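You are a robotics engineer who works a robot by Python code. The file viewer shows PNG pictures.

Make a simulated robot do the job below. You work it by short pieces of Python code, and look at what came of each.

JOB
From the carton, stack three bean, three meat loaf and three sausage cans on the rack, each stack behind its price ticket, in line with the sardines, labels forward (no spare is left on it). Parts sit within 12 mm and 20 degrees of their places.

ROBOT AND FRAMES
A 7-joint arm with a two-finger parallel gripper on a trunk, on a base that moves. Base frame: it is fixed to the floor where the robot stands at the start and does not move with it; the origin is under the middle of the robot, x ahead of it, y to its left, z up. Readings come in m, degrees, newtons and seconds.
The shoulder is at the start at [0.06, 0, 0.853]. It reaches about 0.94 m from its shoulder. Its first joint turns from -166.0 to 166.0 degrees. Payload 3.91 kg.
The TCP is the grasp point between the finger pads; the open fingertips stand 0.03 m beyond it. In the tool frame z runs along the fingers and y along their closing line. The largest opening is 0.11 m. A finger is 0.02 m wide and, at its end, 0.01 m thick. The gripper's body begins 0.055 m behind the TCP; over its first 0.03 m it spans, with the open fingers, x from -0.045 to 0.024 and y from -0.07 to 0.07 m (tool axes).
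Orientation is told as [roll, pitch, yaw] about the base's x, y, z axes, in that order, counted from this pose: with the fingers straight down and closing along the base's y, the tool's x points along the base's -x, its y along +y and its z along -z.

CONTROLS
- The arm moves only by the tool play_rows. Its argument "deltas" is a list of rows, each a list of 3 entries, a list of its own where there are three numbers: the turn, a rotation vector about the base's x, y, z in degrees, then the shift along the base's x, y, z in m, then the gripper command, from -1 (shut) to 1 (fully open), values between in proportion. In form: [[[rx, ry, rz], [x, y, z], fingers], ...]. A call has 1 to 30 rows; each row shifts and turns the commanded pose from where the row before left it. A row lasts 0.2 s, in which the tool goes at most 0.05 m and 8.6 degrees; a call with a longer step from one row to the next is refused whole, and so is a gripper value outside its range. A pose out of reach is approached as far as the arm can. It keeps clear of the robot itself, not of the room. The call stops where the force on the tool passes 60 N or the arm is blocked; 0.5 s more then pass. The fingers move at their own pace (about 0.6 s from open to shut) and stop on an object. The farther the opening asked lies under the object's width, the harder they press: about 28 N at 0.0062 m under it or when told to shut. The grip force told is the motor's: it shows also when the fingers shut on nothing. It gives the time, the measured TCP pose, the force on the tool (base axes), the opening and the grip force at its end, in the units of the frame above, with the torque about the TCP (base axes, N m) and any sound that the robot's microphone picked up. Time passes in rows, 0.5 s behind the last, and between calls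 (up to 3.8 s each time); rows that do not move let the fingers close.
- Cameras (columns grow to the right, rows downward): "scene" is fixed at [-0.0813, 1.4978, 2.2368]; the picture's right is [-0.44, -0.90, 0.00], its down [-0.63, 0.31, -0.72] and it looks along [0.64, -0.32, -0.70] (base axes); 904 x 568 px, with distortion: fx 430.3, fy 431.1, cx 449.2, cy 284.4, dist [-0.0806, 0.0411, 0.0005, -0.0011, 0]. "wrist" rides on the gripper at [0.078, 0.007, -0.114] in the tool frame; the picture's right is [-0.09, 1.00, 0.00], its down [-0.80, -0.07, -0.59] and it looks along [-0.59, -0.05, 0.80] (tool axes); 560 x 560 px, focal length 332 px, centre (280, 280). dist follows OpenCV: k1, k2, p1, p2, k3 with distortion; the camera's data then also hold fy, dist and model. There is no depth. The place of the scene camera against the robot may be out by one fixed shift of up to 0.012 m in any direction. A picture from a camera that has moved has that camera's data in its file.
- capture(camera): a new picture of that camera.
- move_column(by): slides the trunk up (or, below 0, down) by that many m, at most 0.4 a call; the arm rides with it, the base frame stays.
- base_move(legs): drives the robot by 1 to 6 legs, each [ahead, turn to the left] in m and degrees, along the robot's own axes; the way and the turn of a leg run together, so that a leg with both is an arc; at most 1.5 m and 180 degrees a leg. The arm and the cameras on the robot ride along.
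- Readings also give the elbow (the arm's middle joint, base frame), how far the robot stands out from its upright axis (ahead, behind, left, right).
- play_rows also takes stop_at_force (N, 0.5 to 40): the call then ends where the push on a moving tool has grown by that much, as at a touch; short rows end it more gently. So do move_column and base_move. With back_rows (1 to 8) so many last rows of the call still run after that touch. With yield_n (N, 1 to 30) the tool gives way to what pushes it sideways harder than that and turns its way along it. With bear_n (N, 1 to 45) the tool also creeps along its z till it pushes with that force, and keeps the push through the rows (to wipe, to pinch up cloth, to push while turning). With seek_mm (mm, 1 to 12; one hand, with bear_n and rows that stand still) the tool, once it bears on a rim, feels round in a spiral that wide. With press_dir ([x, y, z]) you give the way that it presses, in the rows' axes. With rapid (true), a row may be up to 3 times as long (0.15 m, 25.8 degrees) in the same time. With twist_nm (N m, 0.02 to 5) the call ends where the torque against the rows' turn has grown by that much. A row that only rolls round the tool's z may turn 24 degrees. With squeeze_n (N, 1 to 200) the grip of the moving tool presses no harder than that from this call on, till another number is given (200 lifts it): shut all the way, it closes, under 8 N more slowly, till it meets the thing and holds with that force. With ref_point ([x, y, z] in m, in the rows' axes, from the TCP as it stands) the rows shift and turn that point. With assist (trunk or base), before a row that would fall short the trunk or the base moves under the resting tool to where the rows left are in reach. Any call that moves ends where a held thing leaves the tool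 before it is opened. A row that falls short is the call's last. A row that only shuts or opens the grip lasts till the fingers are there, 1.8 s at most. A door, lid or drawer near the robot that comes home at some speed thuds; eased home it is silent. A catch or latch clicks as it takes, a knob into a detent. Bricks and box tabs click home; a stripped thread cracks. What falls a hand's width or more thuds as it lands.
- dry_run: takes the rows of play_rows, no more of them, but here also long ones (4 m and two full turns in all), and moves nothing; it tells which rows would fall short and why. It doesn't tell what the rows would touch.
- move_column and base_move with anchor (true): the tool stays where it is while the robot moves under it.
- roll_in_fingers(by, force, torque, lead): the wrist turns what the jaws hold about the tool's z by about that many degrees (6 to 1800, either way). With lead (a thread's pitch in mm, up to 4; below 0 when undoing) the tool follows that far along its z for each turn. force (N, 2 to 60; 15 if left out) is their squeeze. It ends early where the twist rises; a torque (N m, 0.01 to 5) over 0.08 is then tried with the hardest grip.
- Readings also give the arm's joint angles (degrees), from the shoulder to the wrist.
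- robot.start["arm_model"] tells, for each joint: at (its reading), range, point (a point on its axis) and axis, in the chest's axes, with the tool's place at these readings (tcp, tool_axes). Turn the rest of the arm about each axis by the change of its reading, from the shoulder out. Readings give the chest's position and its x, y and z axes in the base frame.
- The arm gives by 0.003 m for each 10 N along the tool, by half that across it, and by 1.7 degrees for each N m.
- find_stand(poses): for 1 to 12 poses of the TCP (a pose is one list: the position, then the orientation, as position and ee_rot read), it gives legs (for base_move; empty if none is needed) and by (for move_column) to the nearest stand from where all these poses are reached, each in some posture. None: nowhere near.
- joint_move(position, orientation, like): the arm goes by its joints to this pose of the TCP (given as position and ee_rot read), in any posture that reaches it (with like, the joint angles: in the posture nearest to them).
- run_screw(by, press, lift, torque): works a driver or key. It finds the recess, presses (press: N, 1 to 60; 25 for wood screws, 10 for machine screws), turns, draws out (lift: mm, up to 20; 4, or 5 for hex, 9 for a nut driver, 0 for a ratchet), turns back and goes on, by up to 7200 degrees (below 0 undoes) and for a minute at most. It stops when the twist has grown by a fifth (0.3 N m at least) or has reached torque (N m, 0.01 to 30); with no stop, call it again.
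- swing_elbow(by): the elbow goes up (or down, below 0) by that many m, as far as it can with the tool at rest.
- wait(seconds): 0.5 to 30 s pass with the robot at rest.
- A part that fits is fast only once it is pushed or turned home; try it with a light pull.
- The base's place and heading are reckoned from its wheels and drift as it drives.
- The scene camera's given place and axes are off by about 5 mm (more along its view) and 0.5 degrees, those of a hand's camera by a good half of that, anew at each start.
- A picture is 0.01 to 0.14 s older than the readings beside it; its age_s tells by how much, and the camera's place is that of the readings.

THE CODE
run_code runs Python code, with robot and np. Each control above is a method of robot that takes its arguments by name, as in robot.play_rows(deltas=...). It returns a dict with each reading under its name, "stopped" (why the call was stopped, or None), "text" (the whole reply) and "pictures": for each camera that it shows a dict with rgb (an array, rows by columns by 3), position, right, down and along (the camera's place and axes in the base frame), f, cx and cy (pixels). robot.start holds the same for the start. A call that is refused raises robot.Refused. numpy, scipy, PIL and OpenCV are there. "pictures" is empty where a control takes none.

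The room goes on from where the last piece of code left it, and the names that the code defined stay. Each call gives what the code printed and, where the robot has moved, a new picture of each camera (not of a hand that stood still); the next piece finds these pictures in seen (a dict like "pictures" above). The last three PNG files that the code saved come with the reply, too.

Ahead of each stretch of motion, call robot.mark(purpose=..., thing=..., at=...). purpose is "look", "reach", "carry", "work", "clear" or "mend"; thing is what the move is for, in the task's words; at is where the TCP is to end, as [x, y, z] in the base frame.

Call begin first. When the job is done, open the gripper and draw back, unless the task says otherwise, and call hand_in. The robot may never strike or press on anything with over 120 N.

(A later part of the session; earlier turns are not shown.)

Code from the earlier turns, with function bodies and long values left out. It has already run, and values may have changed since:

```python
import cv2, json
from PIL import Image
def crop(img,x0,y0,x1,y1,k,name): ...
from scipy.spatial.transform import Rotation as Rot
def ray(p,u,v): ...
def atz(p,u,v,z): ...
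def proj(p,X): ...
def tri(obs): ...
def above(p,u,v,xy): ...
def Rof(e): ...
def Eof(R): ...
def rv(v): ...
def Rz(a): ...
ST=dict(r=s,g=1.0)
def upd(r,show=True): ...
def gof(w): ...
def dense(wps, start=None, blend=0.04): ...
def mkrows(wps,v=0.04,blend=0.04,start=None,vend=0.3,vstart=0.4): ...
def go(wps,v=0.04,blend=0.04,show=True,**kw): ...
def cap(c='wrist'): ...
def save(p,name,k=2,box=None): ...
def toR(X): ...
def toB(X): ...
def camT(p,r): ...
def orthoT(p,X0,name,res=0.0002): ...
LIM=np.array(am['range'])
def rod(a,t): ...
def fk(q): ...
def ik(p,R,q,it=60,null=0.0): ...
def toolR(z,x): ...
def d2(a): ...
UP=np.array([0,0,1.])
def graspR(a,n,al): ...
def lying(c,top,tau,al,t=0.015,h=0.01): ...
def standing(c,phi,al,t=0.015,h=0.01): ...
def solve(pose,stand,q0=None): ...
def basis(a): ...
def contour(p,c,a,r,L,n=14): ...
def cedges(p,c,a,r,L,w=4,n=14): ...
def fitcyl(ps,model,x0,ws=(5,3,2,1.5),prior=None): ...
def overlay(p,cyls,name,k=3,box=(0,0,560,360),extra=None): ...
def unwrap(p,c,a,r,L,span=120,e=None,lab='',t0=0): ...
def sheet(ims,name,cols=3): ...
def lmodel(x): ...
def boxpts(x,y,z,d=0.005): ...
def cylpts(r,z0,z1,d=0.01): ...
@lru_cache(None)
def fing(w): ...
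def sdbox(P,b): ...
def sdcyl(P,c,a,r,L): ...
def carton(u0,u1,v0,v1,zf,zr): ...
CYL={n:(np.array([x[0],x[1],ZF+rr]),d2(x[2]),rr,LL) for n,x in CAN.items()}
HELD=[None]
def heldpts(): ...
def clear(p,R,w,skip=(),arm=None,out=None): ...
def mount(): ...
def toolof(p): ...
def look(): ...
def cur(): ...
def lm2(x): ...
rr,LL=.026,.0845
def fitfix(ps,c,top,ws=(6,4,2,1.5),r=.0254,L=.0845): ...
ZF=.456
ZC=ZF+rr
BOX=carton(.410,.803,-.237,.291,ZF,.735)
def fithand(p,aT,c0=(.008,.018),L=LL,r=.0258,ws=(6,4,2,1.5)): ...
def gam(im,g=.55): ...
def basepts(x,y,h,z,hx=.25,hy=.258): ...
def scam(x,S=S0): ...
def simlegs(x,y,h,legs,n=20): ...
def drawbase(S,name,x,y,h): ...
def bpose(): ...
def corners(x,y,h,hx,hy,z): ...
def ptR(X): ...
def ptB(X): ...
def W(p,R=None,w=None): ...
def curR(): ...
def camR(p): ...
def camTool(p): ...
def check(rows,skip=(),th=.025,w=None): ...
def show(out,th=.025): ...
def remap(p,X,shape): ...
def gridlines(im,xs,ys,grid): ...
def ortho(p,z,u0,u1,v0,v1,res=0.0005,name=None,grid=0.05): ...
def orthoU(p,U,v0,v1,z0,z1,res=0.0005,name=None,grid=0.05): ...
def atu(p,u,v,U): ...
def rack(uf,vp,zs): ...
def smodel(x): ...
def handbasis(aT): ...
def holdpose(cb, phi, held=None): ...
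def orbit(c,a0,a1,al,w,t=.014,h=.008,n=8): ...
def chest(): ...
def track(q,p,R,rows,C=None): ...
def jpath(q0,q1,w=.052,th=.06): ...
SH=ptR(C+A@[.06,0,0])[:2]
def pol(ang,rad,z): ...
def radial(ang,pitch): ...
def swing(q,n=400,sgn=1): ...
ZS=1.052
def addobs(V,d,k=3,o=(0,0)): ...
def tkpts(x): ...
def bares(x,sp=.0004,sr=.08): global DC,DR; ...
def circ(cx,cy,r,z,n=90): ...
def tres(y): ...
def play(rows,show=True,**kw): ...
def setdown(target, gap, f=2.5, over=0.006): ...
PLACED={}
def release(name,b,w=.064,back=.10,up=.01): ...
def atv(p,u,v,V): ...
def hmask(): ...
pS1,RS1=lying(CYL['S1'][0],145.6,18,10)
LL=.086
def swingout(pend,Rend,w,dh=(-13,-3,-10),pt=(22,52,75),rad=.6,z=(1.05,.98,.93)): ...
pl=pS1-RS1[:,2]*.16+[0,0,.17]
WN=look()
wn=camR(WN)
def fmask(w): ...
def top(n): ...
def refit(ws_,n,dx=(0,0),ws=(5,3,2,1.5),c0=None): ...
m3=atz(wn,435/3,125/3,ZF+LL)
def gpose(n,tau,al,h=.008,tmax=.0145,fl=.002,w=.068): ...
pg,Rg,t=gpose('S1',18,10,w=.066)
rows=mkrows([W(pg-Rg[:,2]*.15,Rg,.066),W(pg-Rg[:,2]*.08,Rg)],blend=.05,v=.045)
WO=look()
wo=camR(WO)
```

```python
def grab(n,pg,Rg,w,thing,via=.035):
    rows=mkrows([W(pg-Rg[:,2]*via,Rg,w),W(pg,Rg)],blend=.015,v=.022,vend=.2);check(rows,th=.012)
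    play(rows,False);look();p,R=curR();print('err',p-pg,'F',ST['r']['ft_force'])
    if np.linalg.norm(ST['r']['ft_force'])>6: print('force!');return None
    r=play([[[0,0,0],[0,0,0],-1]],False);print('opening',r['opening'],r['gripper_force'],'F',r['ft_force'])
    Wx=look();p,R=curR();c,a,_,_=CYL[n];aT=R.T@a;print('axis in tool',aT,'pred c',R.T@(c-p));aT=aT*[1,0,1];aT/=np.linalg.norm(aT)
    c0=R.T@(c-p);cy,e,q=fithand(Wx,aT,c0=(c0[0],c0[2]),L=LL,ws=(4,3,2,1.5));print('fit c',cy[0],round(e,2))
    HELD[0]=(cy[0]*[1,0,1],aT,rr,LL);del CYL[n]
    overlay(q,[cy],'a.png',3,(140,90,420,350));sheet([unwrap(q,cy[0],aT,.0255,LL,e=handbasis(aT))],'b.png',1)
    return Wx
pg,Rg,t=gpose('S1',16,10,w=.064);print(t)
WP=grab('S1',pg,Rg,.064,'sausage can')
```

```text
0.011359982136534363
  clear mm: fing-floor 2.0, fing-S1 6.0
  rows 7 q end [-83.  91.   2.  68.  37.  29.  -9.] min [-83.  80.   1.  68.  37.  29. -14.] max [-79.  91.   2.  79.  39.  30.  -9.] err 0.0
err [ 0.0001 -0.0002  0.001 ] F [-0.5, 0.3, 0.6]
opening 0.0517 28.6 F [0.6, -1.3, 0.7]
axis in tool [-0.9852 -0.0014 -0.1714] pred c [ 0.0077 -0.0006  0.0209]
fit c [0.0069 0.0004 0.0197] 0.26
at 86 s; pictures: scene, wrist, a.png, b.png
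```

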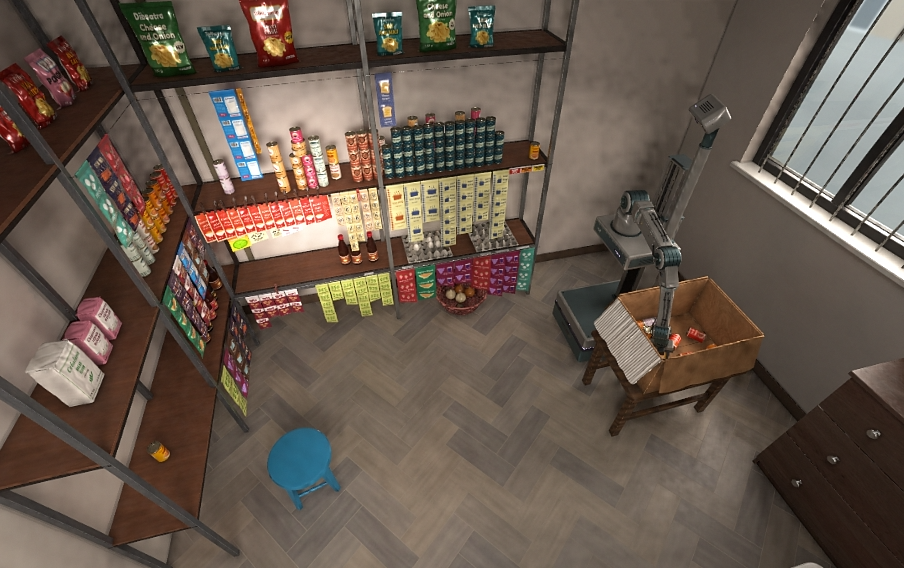

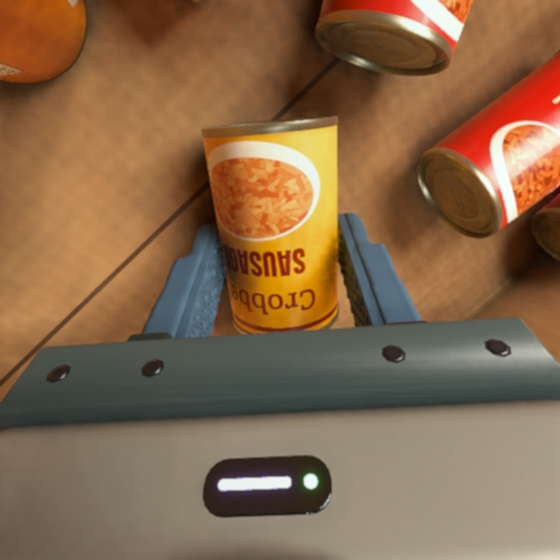

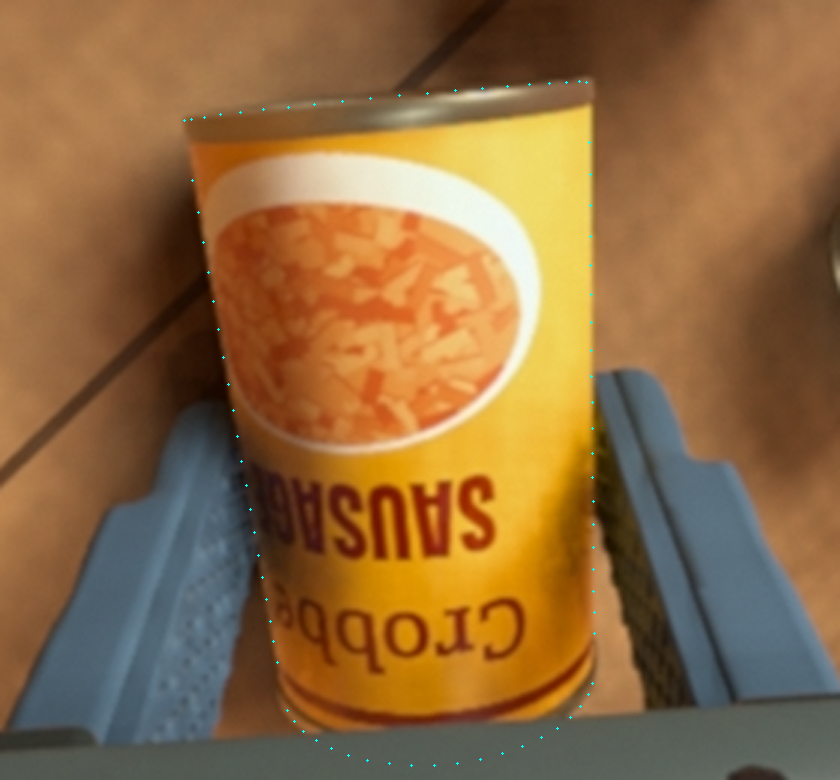

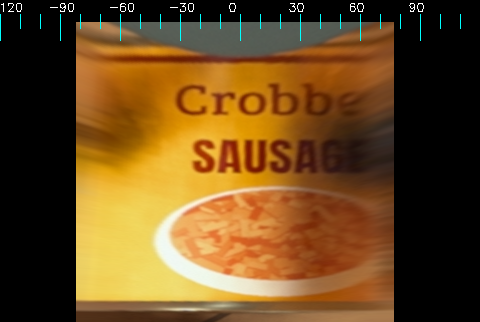

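```python
from scipy.spatial.transform import Slerp
def head(R):
    # heading of the hand (direction it points when levelled about its closing line)
    y=R[:,1];return np.degrees(np.arctan2(y[1],y[0]))-90
def swingw(pa,Ra,pb,Rb,par):
    # way points round the front of the robot between a point over the carton (a) and one before the rack (b)
    d1,d2_,d3,p1,p2,p3,rad=par
    aa=np.degrees(np.arctan2(*(pa[:2]-SH)[::-1]))%360;ab=np.degrees(np.arctan2(*(pb[:2]-SH)[::-1]))
    an=[138,100,64] if aa<185 else [146,104,64];zz=[max(.88,pa[2]+(pb[2]-pa[2])*f) for f in(.3,.6,.88)]
    ra=np.linalg.norm(pa[:2]-SH);rs=[(ra+rad)/2-.01,rad,rad]
    return [(pol(a,r_,z),radial(a+d,p)) for a,r_,z,d,p in zip(an,rs,zz,(d1,d2_,d3),(p1,p2,p3))]
def score(rows,q0=None,st=None):
    q0=np.array(ST['r']['joint angles']) if q0 is None else q0
    qs,em=track(q0,*(cur() if st is None else st),rows);mg=np.minimum(qs-LIM[:,0],LIM[:,1]-qs).min(0);dq=np.abs(np.diff(qs,axis=0))
    return dict(n=len(rows),end=qs[-1].round(0),margin=round(mg.min()),step=round(dq.max(),1),travel=round(dq.sum()),err=round(em,4))
def carryrows(pp,Rp,par,lift=None,back=.085,up=.018):
    p,R=curR();h=Rp[:,2]*[1,1,0];h/=np.linalg.norm(h)
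    l1=p-R[:,2]*.025+UP*.03;l2=np.r_[l1[:2]+(0 if lift is None else np.array(lift)),.80]
    e=pp-h*back+UP*up
    wps=[W(l1,R),W(l2,R)]+[W(*w) for w in swingw(l2,R,e,Rp,par)]+[W(e,Rp)]
    return mkrows(wps,blend=.07,v=.0495)
HS=.0855
pp,Rp=holdpose(np.r_[PLACED['sausage can 1'][:2],ZS+HS],-20)
for par in((-10,-25,-40,70,50,25,.55),(-20,-40,-50,75,55,30,.52),(0,15,-5,75,52,22,.6),(-15,-35,-50,65,40,20,.52)):
    rows=carryrows(pp,Rp,par);print(par,score(rows))
```

```text
(-10, -25, -40, 70, 50, 25, 0.55) {'n': 36, 'end': array([ -21.,   72., -103.,   99.,   15.,   33.,   55.]), 'margin': 27, 'step': np.float64(3.9), 'travel': 525, 'err': np.float64(0.0)}
(-20, -40, -50, 75, 55, 30, 0.52) {'n': 35, 'end': array([-22.,  66., -98.,  99.,   1.,  32.,  66.]), 'margin': 29, 'step': np.float64(3.5), 'travel': 491, 'err': np.float64(0.0)}
(0, 15, -5, 75, 52, 22, 0.6) {'n': 41, 'end': array([ 47.,  23.,  23.,  99.,  87., -83., -61.]), 'margin': 28, 'step': np.float64(14.4), 'travel': 792, 'err': np.float64(0.0001)}
(-15, -35, -50, 65, 40, 20, 0.52) {'n': 35, 'end': array([ -21.,   73., -104.,   99.,   17.,   33.,   53.]), 'margin': 21, 'step': np.float64(4.9), 'travel': 552, 'err': np.float64(0.0)}
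at 86 s; pictures: none, as the robot has not moved
```

```python
PAR=(-20,-40,-50,75,55,30,.52)
rows=carryrows(pp,Rp,PAR);check(rows,th=.04);print(robot.dry_run(deltas=rows[:30])['text'])
robot.mark(purpose="carry",thing="sausage can",at=ptB(pp).tolist())
play(rows);WQ=look();wq=camR(WQ)
cy,e,q=fithand(WQ,HELD[0][1],c0=HELD[0][0][[0,2]],L=LL,ws=(3,2,1.5));print(cy[0],HELD[0][0],e)
p,R=curR();overlay(wq,[CYL['sausage can 1'],(p+R@cy[0],R@cy[1],rr,LL)],'a.png')
```

```text
clear mm: can-floor 13.8, fing-floor 17.1, can-B3 30.6, can-sausage can 1 38.5
  rows 35 q end [-22.  66. -98.  99.   1.  32.  66.] min [-84.  26. -98.  70.   1.  25. -10.] max [-22.  89.   2. 118.  38.  38.  66.] err 0.0
every row is in reach
{'stopped': None, 'time': 94.0, 'position': [1.6365, 0.1713, 1.2074], 'ee_rot': [1.6, -80.1, -30.2], 'ft_force': [0.0, -0.3, -1.7], 'moment': [0.01, 0.03, -0.01], 'opening': 0.0517, 'gripper_force': 28.5, 'joint angles': [-21.3, 70.3, -101.5, 98.9, 11.3, 32.2, 58.1], 'elbow': [1.1104, 0.244, 1.186]}
[0.0073 0.0002 0.0207] [0.0069 0.     0.0197] 0.1804490672100101
at 94 s; pictures: scene, wrist, a.png
```

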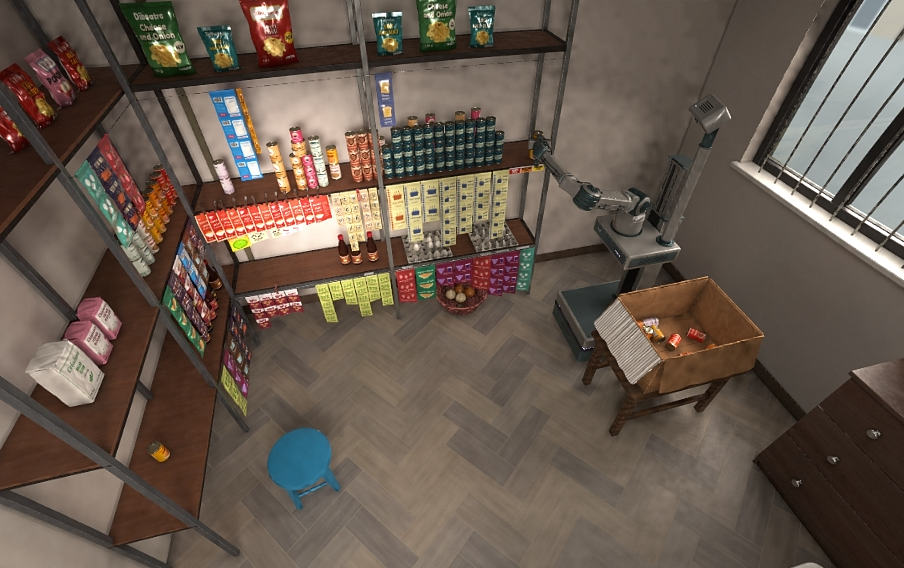

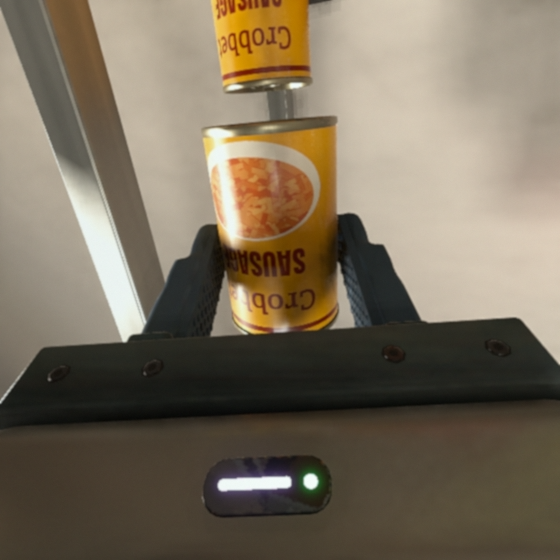

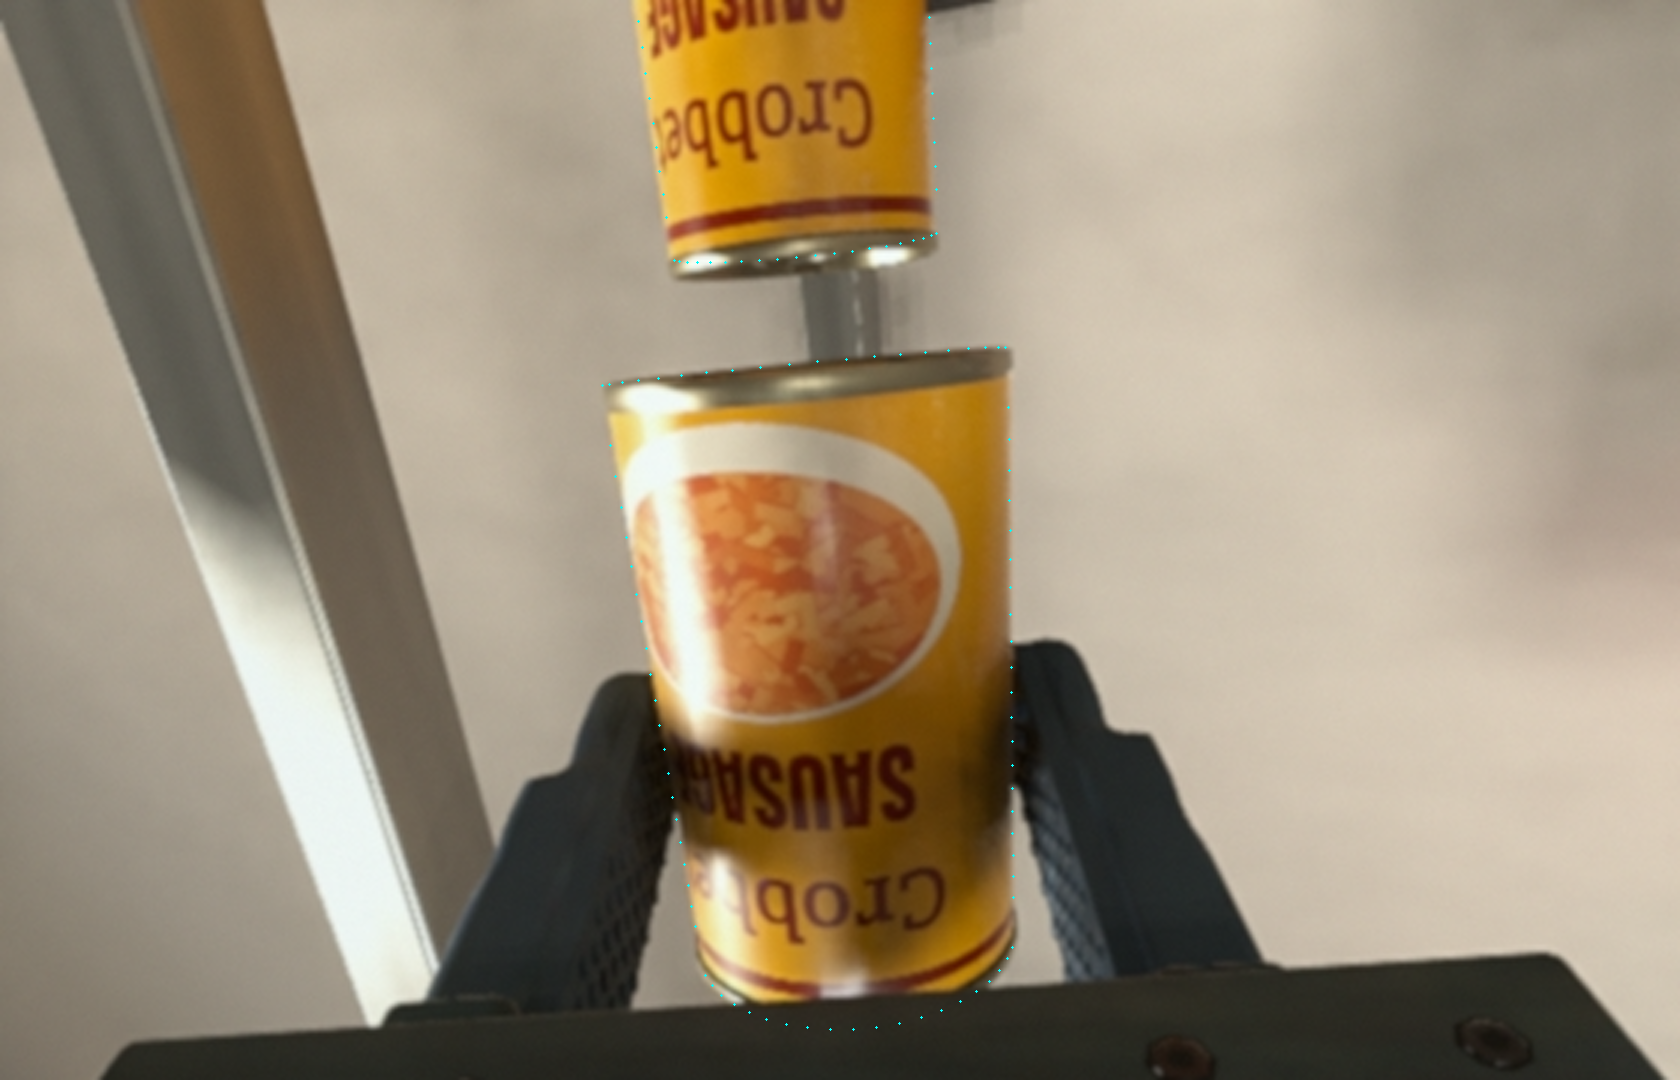

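```python
def relen(L2):
    c,a,r_,L=HELD[0];HELD[0]=(c+a*(L2-L)/2,a,r_,L2)
HELD[0]=((HELD[0][0]+cy[0]*[1,0,1])/2,)+HELD[0][1:];relen(.088);LL=.088
def setstack(name,k):
    b=PLACED[name];CYL[name]=(np.r_[b[:2],ZS+(k-.5)*LL],UP,rr,LL)
setstack('sausage can 1',1)
def hover(base,phi,gap=.007,v=.025):
    pp,Rp=holdpose(base,phi);h=Rp[:,2]*[1,1,0];h/=np.linalg.norm(h)
    rows=mkrows([W(pp-h*.03+UP*(gap+.006),Rp),W(pp+UP*gap,Rp)],blend=.015,v=v,vend=.2);check(rows,th=.015)
    play(rows,False);Wx=look();p,R=curR();print('err',p-pp-UP*gap,'F',ST['r']['ft_force'],'rot err',np.degrees(Rot.from_matrix(R@Rp.T).as_rotvec()));return Wx
def align(Wx,below,zt):
    w=camR(Wx);p,R=curR();cy,e,q=fithand(Wx,HELD[0][1],c0=HELD[0][0][[0,2]],L=LL,ws=(3,2,1.5));hb=p+R@(cy[0]-cy[1]*LL/2)
    b=PLACED[below];m=lambda y:(np.array([y[0],y[1],y[2]-.016]),UP,.0258,.032)
    mk=np.ones((560,560),bool);mk[:int(proj(w,np.r_[b[:2],zt-.028])[0][1])]=False;w['mask']=mk
    y,e2=fitcyl([w],m,np.r_[b[:2],zt],ws=(4,2.5,1.5));print('held base',hb,round(e,2),'lower top',y,round(e2,2),'placed',b)
    overlay(w,[m(y),(p+R@cy[0],R@cy[1],.0258,LL)],'a.png',4,(130,10,430,350));return hb,y
WR_=hover(np.r_[PLACED['sausage can 1'][:2],ZS+LL],-20);hb,y=align(WR_,'sausage can 1',ZS+LL)
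```

```text
clear mm: can-sausage can 1 7.0
  rows 6 q end [-10.  67. -96.  95.   9.  25.  59.] min [ -21.   67. -101.   95.    9.   25.   58.] max [-10.  70. -96.  98.  11.  32.  59.] err 0.0
err [ 0.0003  0.001  -0.001 ] F [-0.2, -0.2, -1.7] rot err [-0.0206 -0.0478  0.0119]
held base [1.6571 0.439  1.1457] 0.19 lower top [1.6575 0.4383 1.1392] 0.03 placed [1.6556 0.4382 1.0513]
at 96 s; pictures: scene, wrist, a.png
```

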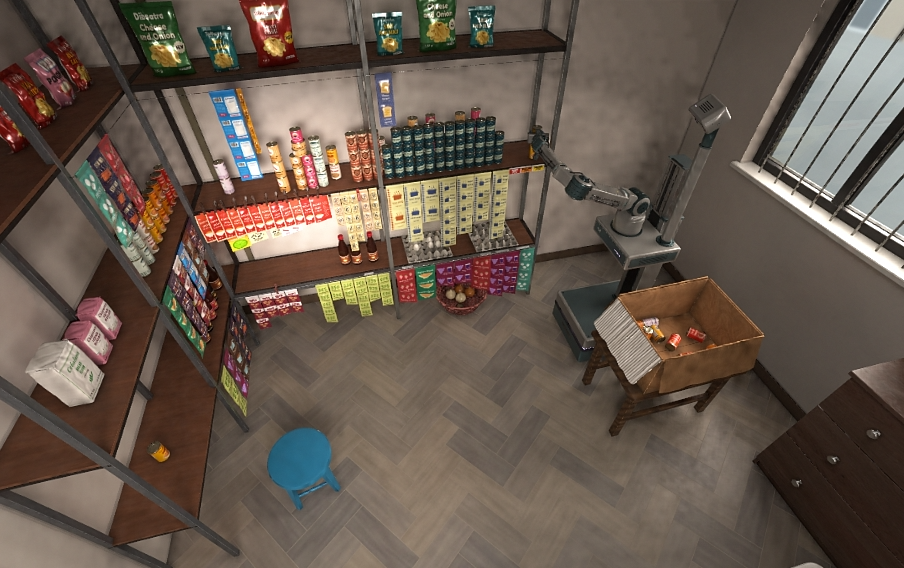

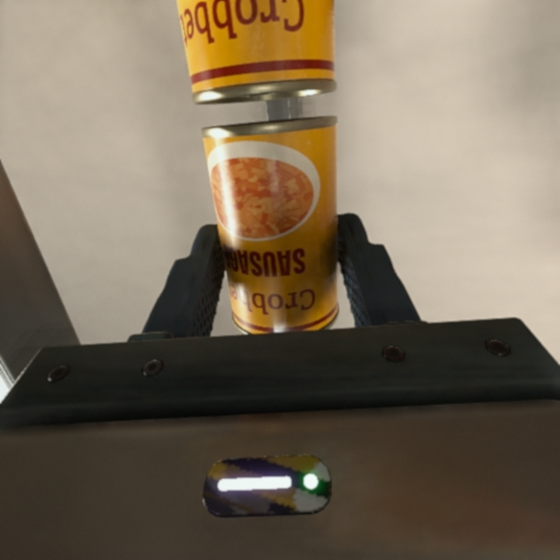

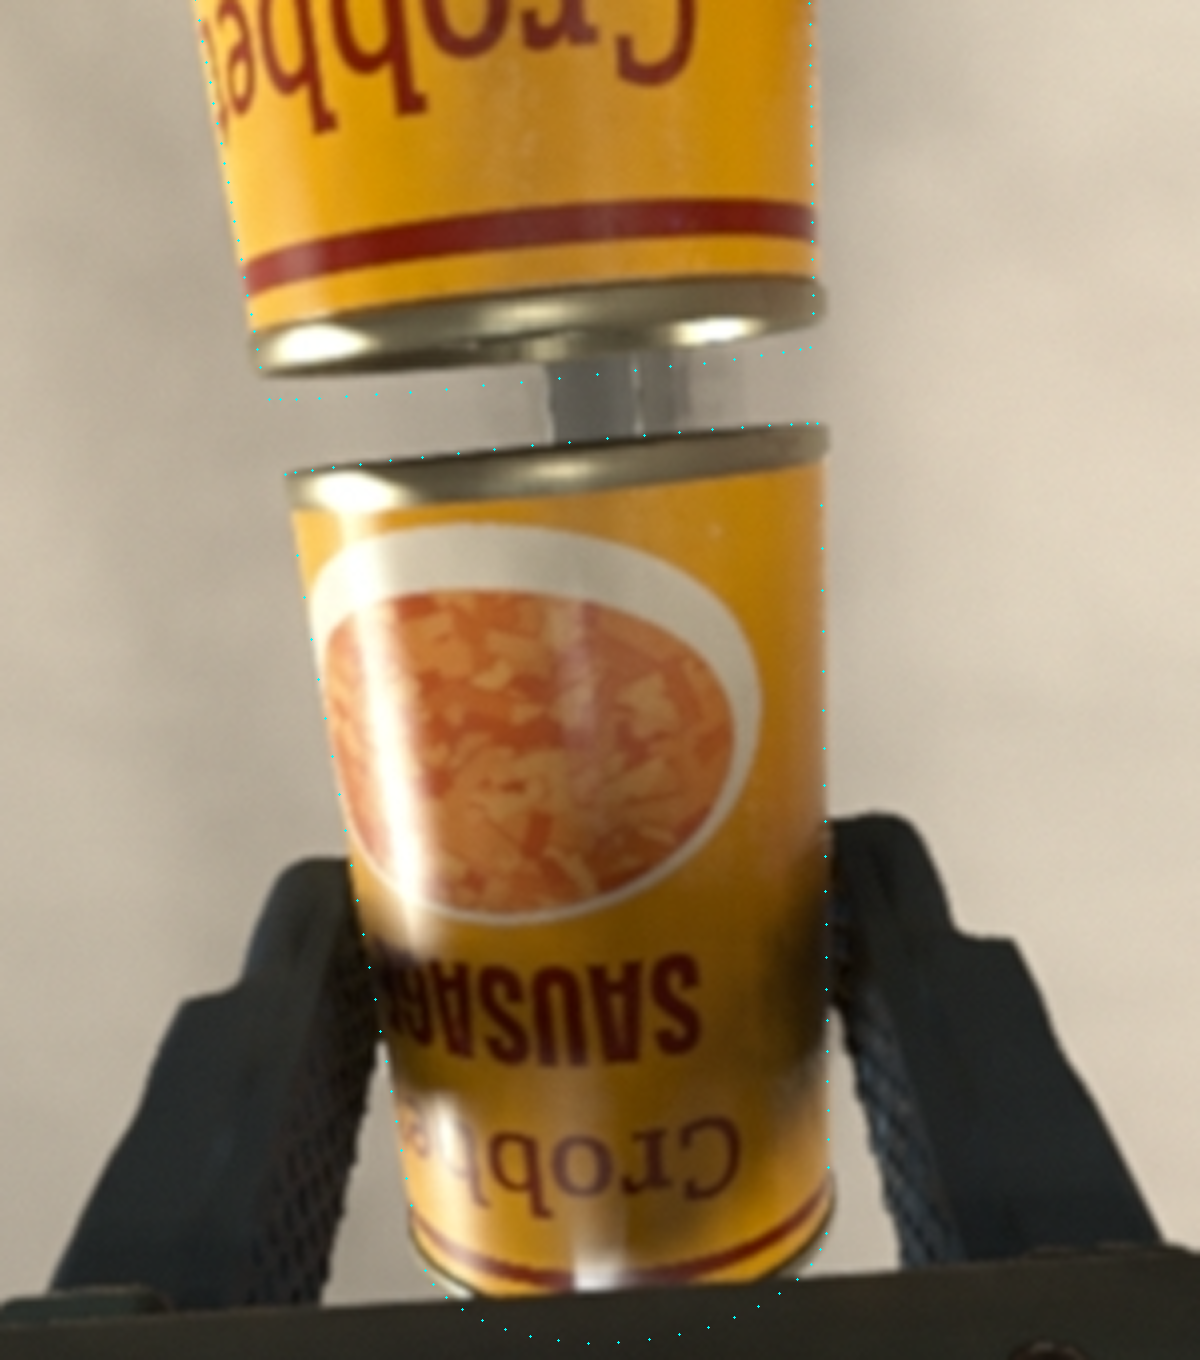

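```python
Wx,b=setdown([1.6560,.4384],.008)
print('rise per can',b[2]-PLACED['sausage can 1'][2]);save(Wx,'b.png',4,(130,10,430,350))
if abs(b[2]-1.1375)<.003:
    WS=release('sausage can 2',b,back=.09);save(WS,'a.png',3,(0,0,560,360))
```

```text
STOP: stopped in row 8: the force on the tool changed by as much as was asked; the commanded pose now lies on the row's line, as far along as the tool got
F [0.7, -1.1, 0.3] M [-0.06, 0.05, 0.01] down 0.0071 base [1.6559 0.4364 1.1389] axis [0.0006 0.0032 1.    ]
rise per can 0.08761507699730986
  clear mm: fing-sausage can 2 5.8
  rows 6 q end [ -22.   70. -100.  100.    8.   32.   61.] min [ -22.   69. -100.   95.    8.   25.   57.] max [-10.  70. -96. 100.  12.  32.  61.] err 0.0
F [0.0, 1.0, 0.2] 0.0638 [-22.2, 71.0, -101.3, 100.0, 11.1, 32.0, 58.6]
at 100 s; pictures: scene, wrist, b.png, a.png
```

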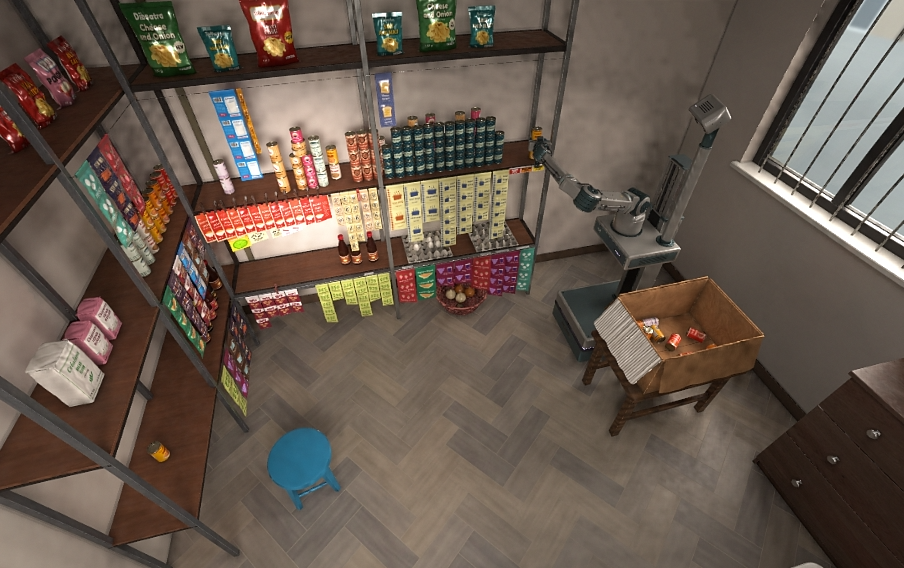

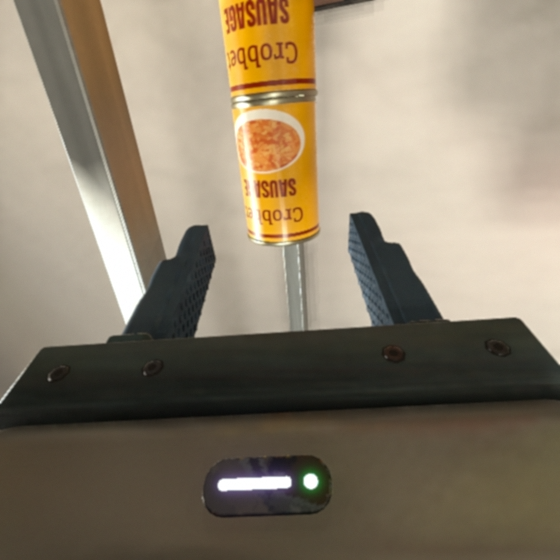

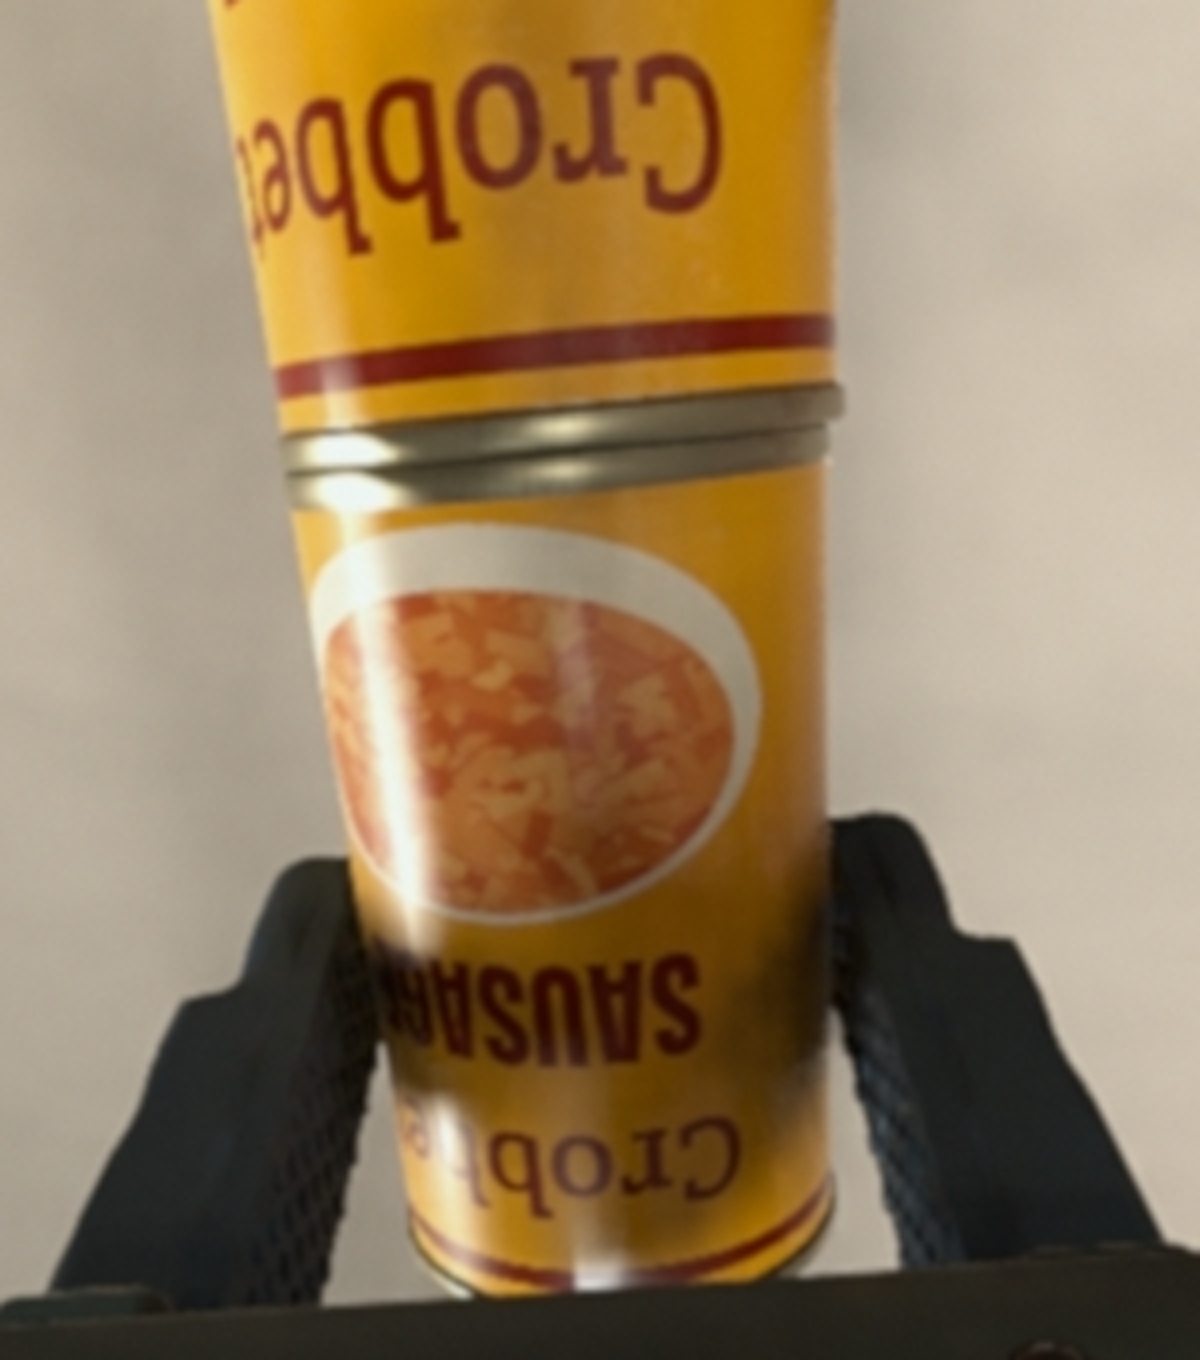

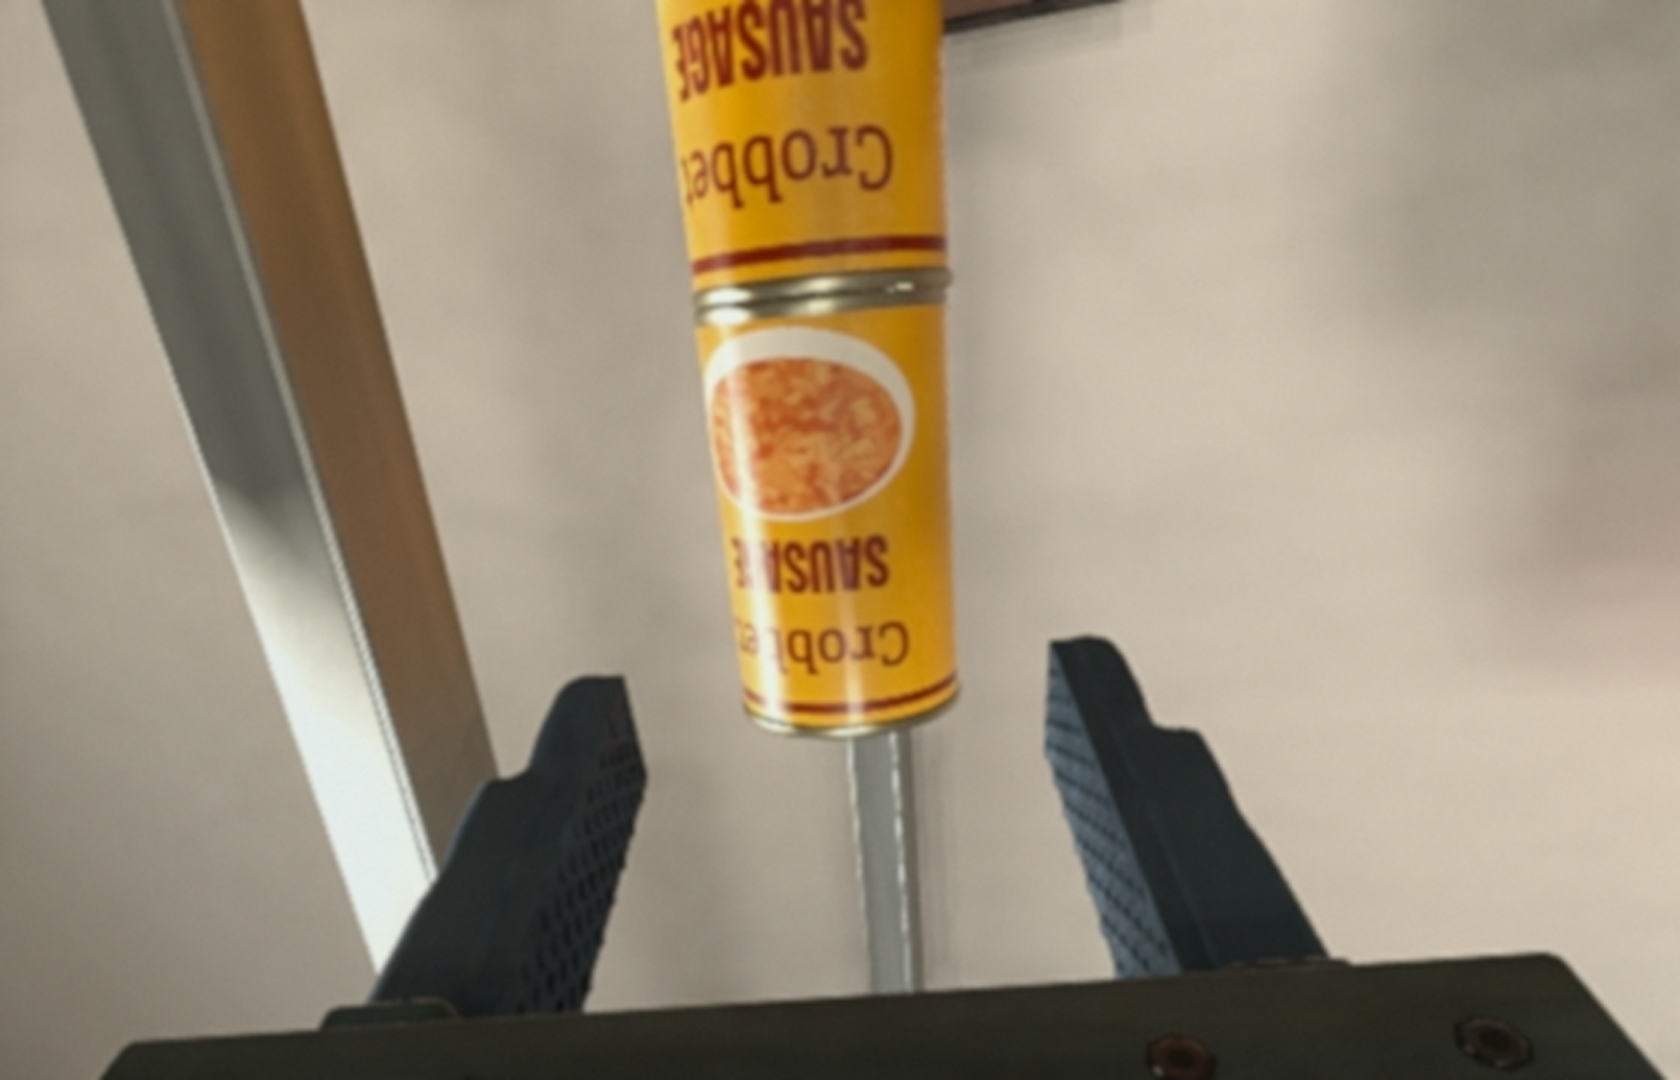

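```python
LL=.087
PLACED['sausage can 2']=np.array([1.6562,.4373,ZS+LL]);setstack('sausage can 1',1);setstack('sausage can 2',2)
for n in list(CYL):
    if CYL[n][0][2]<.6:CYL[n]=CYL[n][:3]+(LL,)
def endpose(c,topd,tau,t=.019):
    a=d2(topd);right=np.cross(a,UP);n=UP*np.cos(np.radians(tau))+right*np.sin(np.radians(tau));R=toolR(-n,-right)
    return np.array(c)-R[:,2]*(.03-t),R
pe,Re=endpose(CYL['S4'][0],top('S4'),-8);show(clear(pe,Re,.1))
spot=np.array([.578,.128,ZC]);pe2,Re2=endpose(spot,178,24);show(clear(pe2,Re2,.1))
def backrows(pre,Rg,w,par=PAR,ztop=.80,off=(0,0)):
    p,R=curR();l2=np.r_[pre[:2]+off,ztop]
    sw=swingw(l2,Rg,p,R,par)[::-1]
    wps=[W(*sw[0],w)]+[W(*x) for x in sw[1:]]+[W(l2,Rg),W(pre,Rg)]
    return mkrows(wps,blend=.07,v=.0495)
pre=pe-Re[:,2]*.10
for par in(PAR,(-35,-45,-50,80,55,30,.5),(-35,-45,-50,85,60,30,.48)):
    rows=backrows(pre,Re,.1,par,off=(0,0));print(par,score(rows))
check(rows,th=.04)
```

```text
clear mm: fing-floor 5.8, fing-S4 6.5, fing-M4 10.4, fing-M5 17.8
  clear mm: fing-floor 4.6, wrist-left 20.3
(-20, -40, -50, 75, 55, 30, 0.52) {'n': 30, 'end': array([-92.,  70.,  -9., 109.,  38.,   0.,  51.]), 'margin': 20, 'step': np.float64(4.5), 'travel': 488, 'err': np.float64(0.0)}
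(-35, -45, -50, 80, 55, 30, 0.5) {'n': 30, 'end': array([-92.,  70.,  -9., 109.,  39.,   1.,  49.]), 'margin': 21, 'step': np.float64(3.9), 'travel': 461, 'err': np.float64(0.0)}
(-35, -45, -50, 85, 60, 30, 0.48) {'n': 29, 'end': array([-92.,  70.,  -9., 109.,  42.,   1.,  46.]), 'margin': 21, 'step': np.float64(4.2), 'travel': 484, 'err': np.float64(0.0)}
  clear mm: fing-far 34.4, body-far 35.6, fing-post 39.1
  rows 29 q end [-92.  70.  -9. 109.  42.   1.  46.] min [-106.   24. -101.  102.    9.    1.   19.] max [-25.  70.  -9. 126.  42.  34.  58.] err 0.0
at 100 s; pictures: none, as the robot has not moved
```

```python
def backtop(pre,Rg,w,par,ztop):
    p,R=curR();l2=np.r_[pre[:2],ztop];sw=swingw(l2,Rg,p,R,par)[::-1]
    return mkrows([W(*sw[0],w)]+[W(*x) for x in sw[1:]]+[W(l2,Rg)],blend=.07,v=.0495)
PB=(-35,-45,-50,80,55,30,.5)
rows=backtop(pre,Re,.1,PB,.82);check(rows,th=.04);print(robot.dry_run(deltas=rows[:30])['text'])
robot.mark(purpose="reach",thing="sausage can",at=ptB(pe).tolist())
play(rows,False);r=upd(robot.move_column(by=-.12));look()
rows=mkrows([W(pre,Re)],v=.04);check(rows);play(rows)
WT=look();wt=camR(WT);wt['mask']=fmask(.1)
old=CYL['S4'];refit([wt],'S4');overlay(wt,[cy for n,cy in CYL.items() if cy[0][2]<.6],'a.png');print(old[0])
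```

```text
clear mm: fing-post 39.8
  rows 26 q end [-111.   40.  -31.  123.   31.   23.   56.] min [-111.   24. -101.  101.    9.   23.   24.] max [-24.  70. -31. 126.  31.  31.  58.] err 0.0
every row is in reach
{'stopped': None, 'time': 108.0, 'position': [0.7511, 0.0307, 0.6996], 'ee_rot': [-0.1, -8.0, 80.4], 'ft_force': [0.0, 0.2, -0.5], 'moment': [0.02, 0.0, -0.03], 'opening': 0.0998, 'gripper_force': 0.0, 'joint angles': [-109.2, 39.6, -29.5, 123.3, 27.5, 22.7, 59.0], 'elbow': [0.8766, -0.1324, 1.2013]}
  clear mm: 
  rows 5 q end [-99.  53. -16. 119.  32.  10.  56.] min [-108.   41.  -28.  119.   28.   10.   56.] max [-99.  53. -16. 123.  32.  22.  59.] err 0.0
{'stopped': None, 'time': 109.5, 'position': [0.7519, 0.0329, 0.5915], 'ee_rot': [-0.1, -8.1, 80.4], 'ft_force': [0.9, 0.0, 0.8], 'moment': [-0.03, 0.0, 0.0], 'opening': 0.0998, 'gripper_force': 0.0, 'joint angles': [-98.9, 53.5, -16.7, 119.2, 33.0, 9.8, 55.1], 'elbow': [0.8142, -0.0895, 1.1228]}
S4 [  0.7037   0.2148 179.3935] 0.26
code10:13: RuntimeWarning: invalid value encountered in arccos
  e1,e2=basis(a);o=p['position']-c;ox,oy=o@e1,o@e2;D=np.hypot(ox,oy);t0=np.arctan2(oy,ox);dt=np.arccos(r/D)
Traceback (most recent call last):
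  File "code60", line 11, in <module>
    old=CYL['S4'];refit([wt],'S4');overlay(wt,[cy for n,cy in CYL.items() if cy[0][2]<.6],'a.png');print(old[0])
                                   ~~~~~~~^^^^^^^^^^^^^^^^^^^^^^^^^^^^^^^^^^^^^^^^^^^^^^^^^^^^^^^^
  File "code10", line 46, in overlay
    for u,v in (proj(p,contour(p,*cy,n=20)[0])-box[:2])*k: cv2.circle(im,(int(u),int(v)),1,(0,255,255),-1)
                                                                          ~~~^^^
ValueError: cannot convert float NaN to integer
at 110 s; pictures: scene, wrist
```

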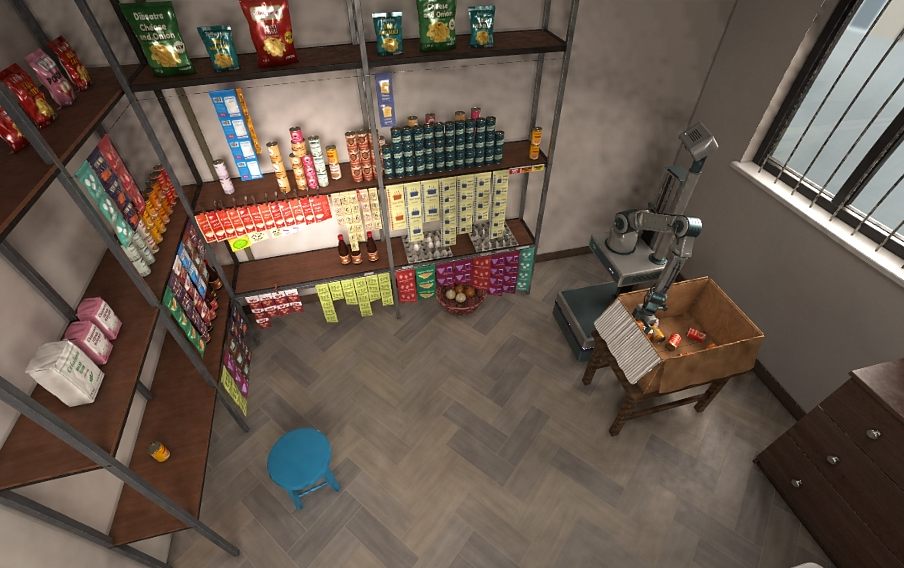

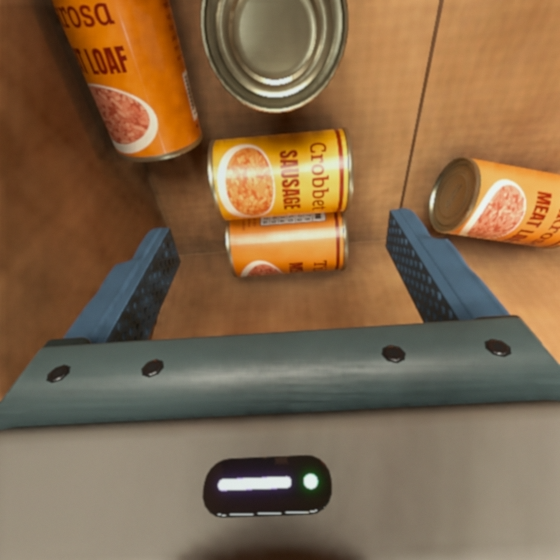

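```python
def overlay(p,cyls,name,k=3,box=(0,0,560,360),extra=None):
    im=cv2.resize(p['rgb'][box[1]:box[3],box[0]:box[2]],None,fx=k,fy=k,interpolation=cv2.INTER_CUBIC)
    for c,a,r_,L in cyls:
        if (c-p['position'])@p['along']<.03:continue
        e1,e2=basis(a);o=p['position']-c
        if np.hypot(o@e1,o@e2)>r_*1.05:P=contour(p,c,a,r_,L,n=20)[0]
        else:t=np.linspace(0,6.28,60);P=c+a*L/2*np.sign(o@a)+r_*(np.outer(np.cos(t),e1)+np.outer(np.sin(t),e2))
        for u,v in np.clip((proj(p,P)-box[:2])*k,-9,9999): cv2.circle(im,(int(u),int(v)),1,(0,255,255),-1)
    if extra is not None:
        for u,v in (proj(p,extra)-box[:2])*k: cv2.circle(im,(int(u),int(v)),2,(0,255,0),-1)
    Image.fromarray(im).save(name)
def incarton(): return [cy for n,cy in CYL.items() if cy[0][2]<.6]
refit([wt],'M2');refit([wt],'M4',(0,-.002))
overlay(wt,incarton(),'a.png');_=ortho(wt,ZF,.46,.84,.05,.34,res=.0004,name='b.png',grid=.02)
```

```text
M2 [  0.544    0.254  163.7737] 0.22
M4 [  0.7759   0.1427 -90.8207] 0.17
at 110 s; pictures: a.png, b.png
```

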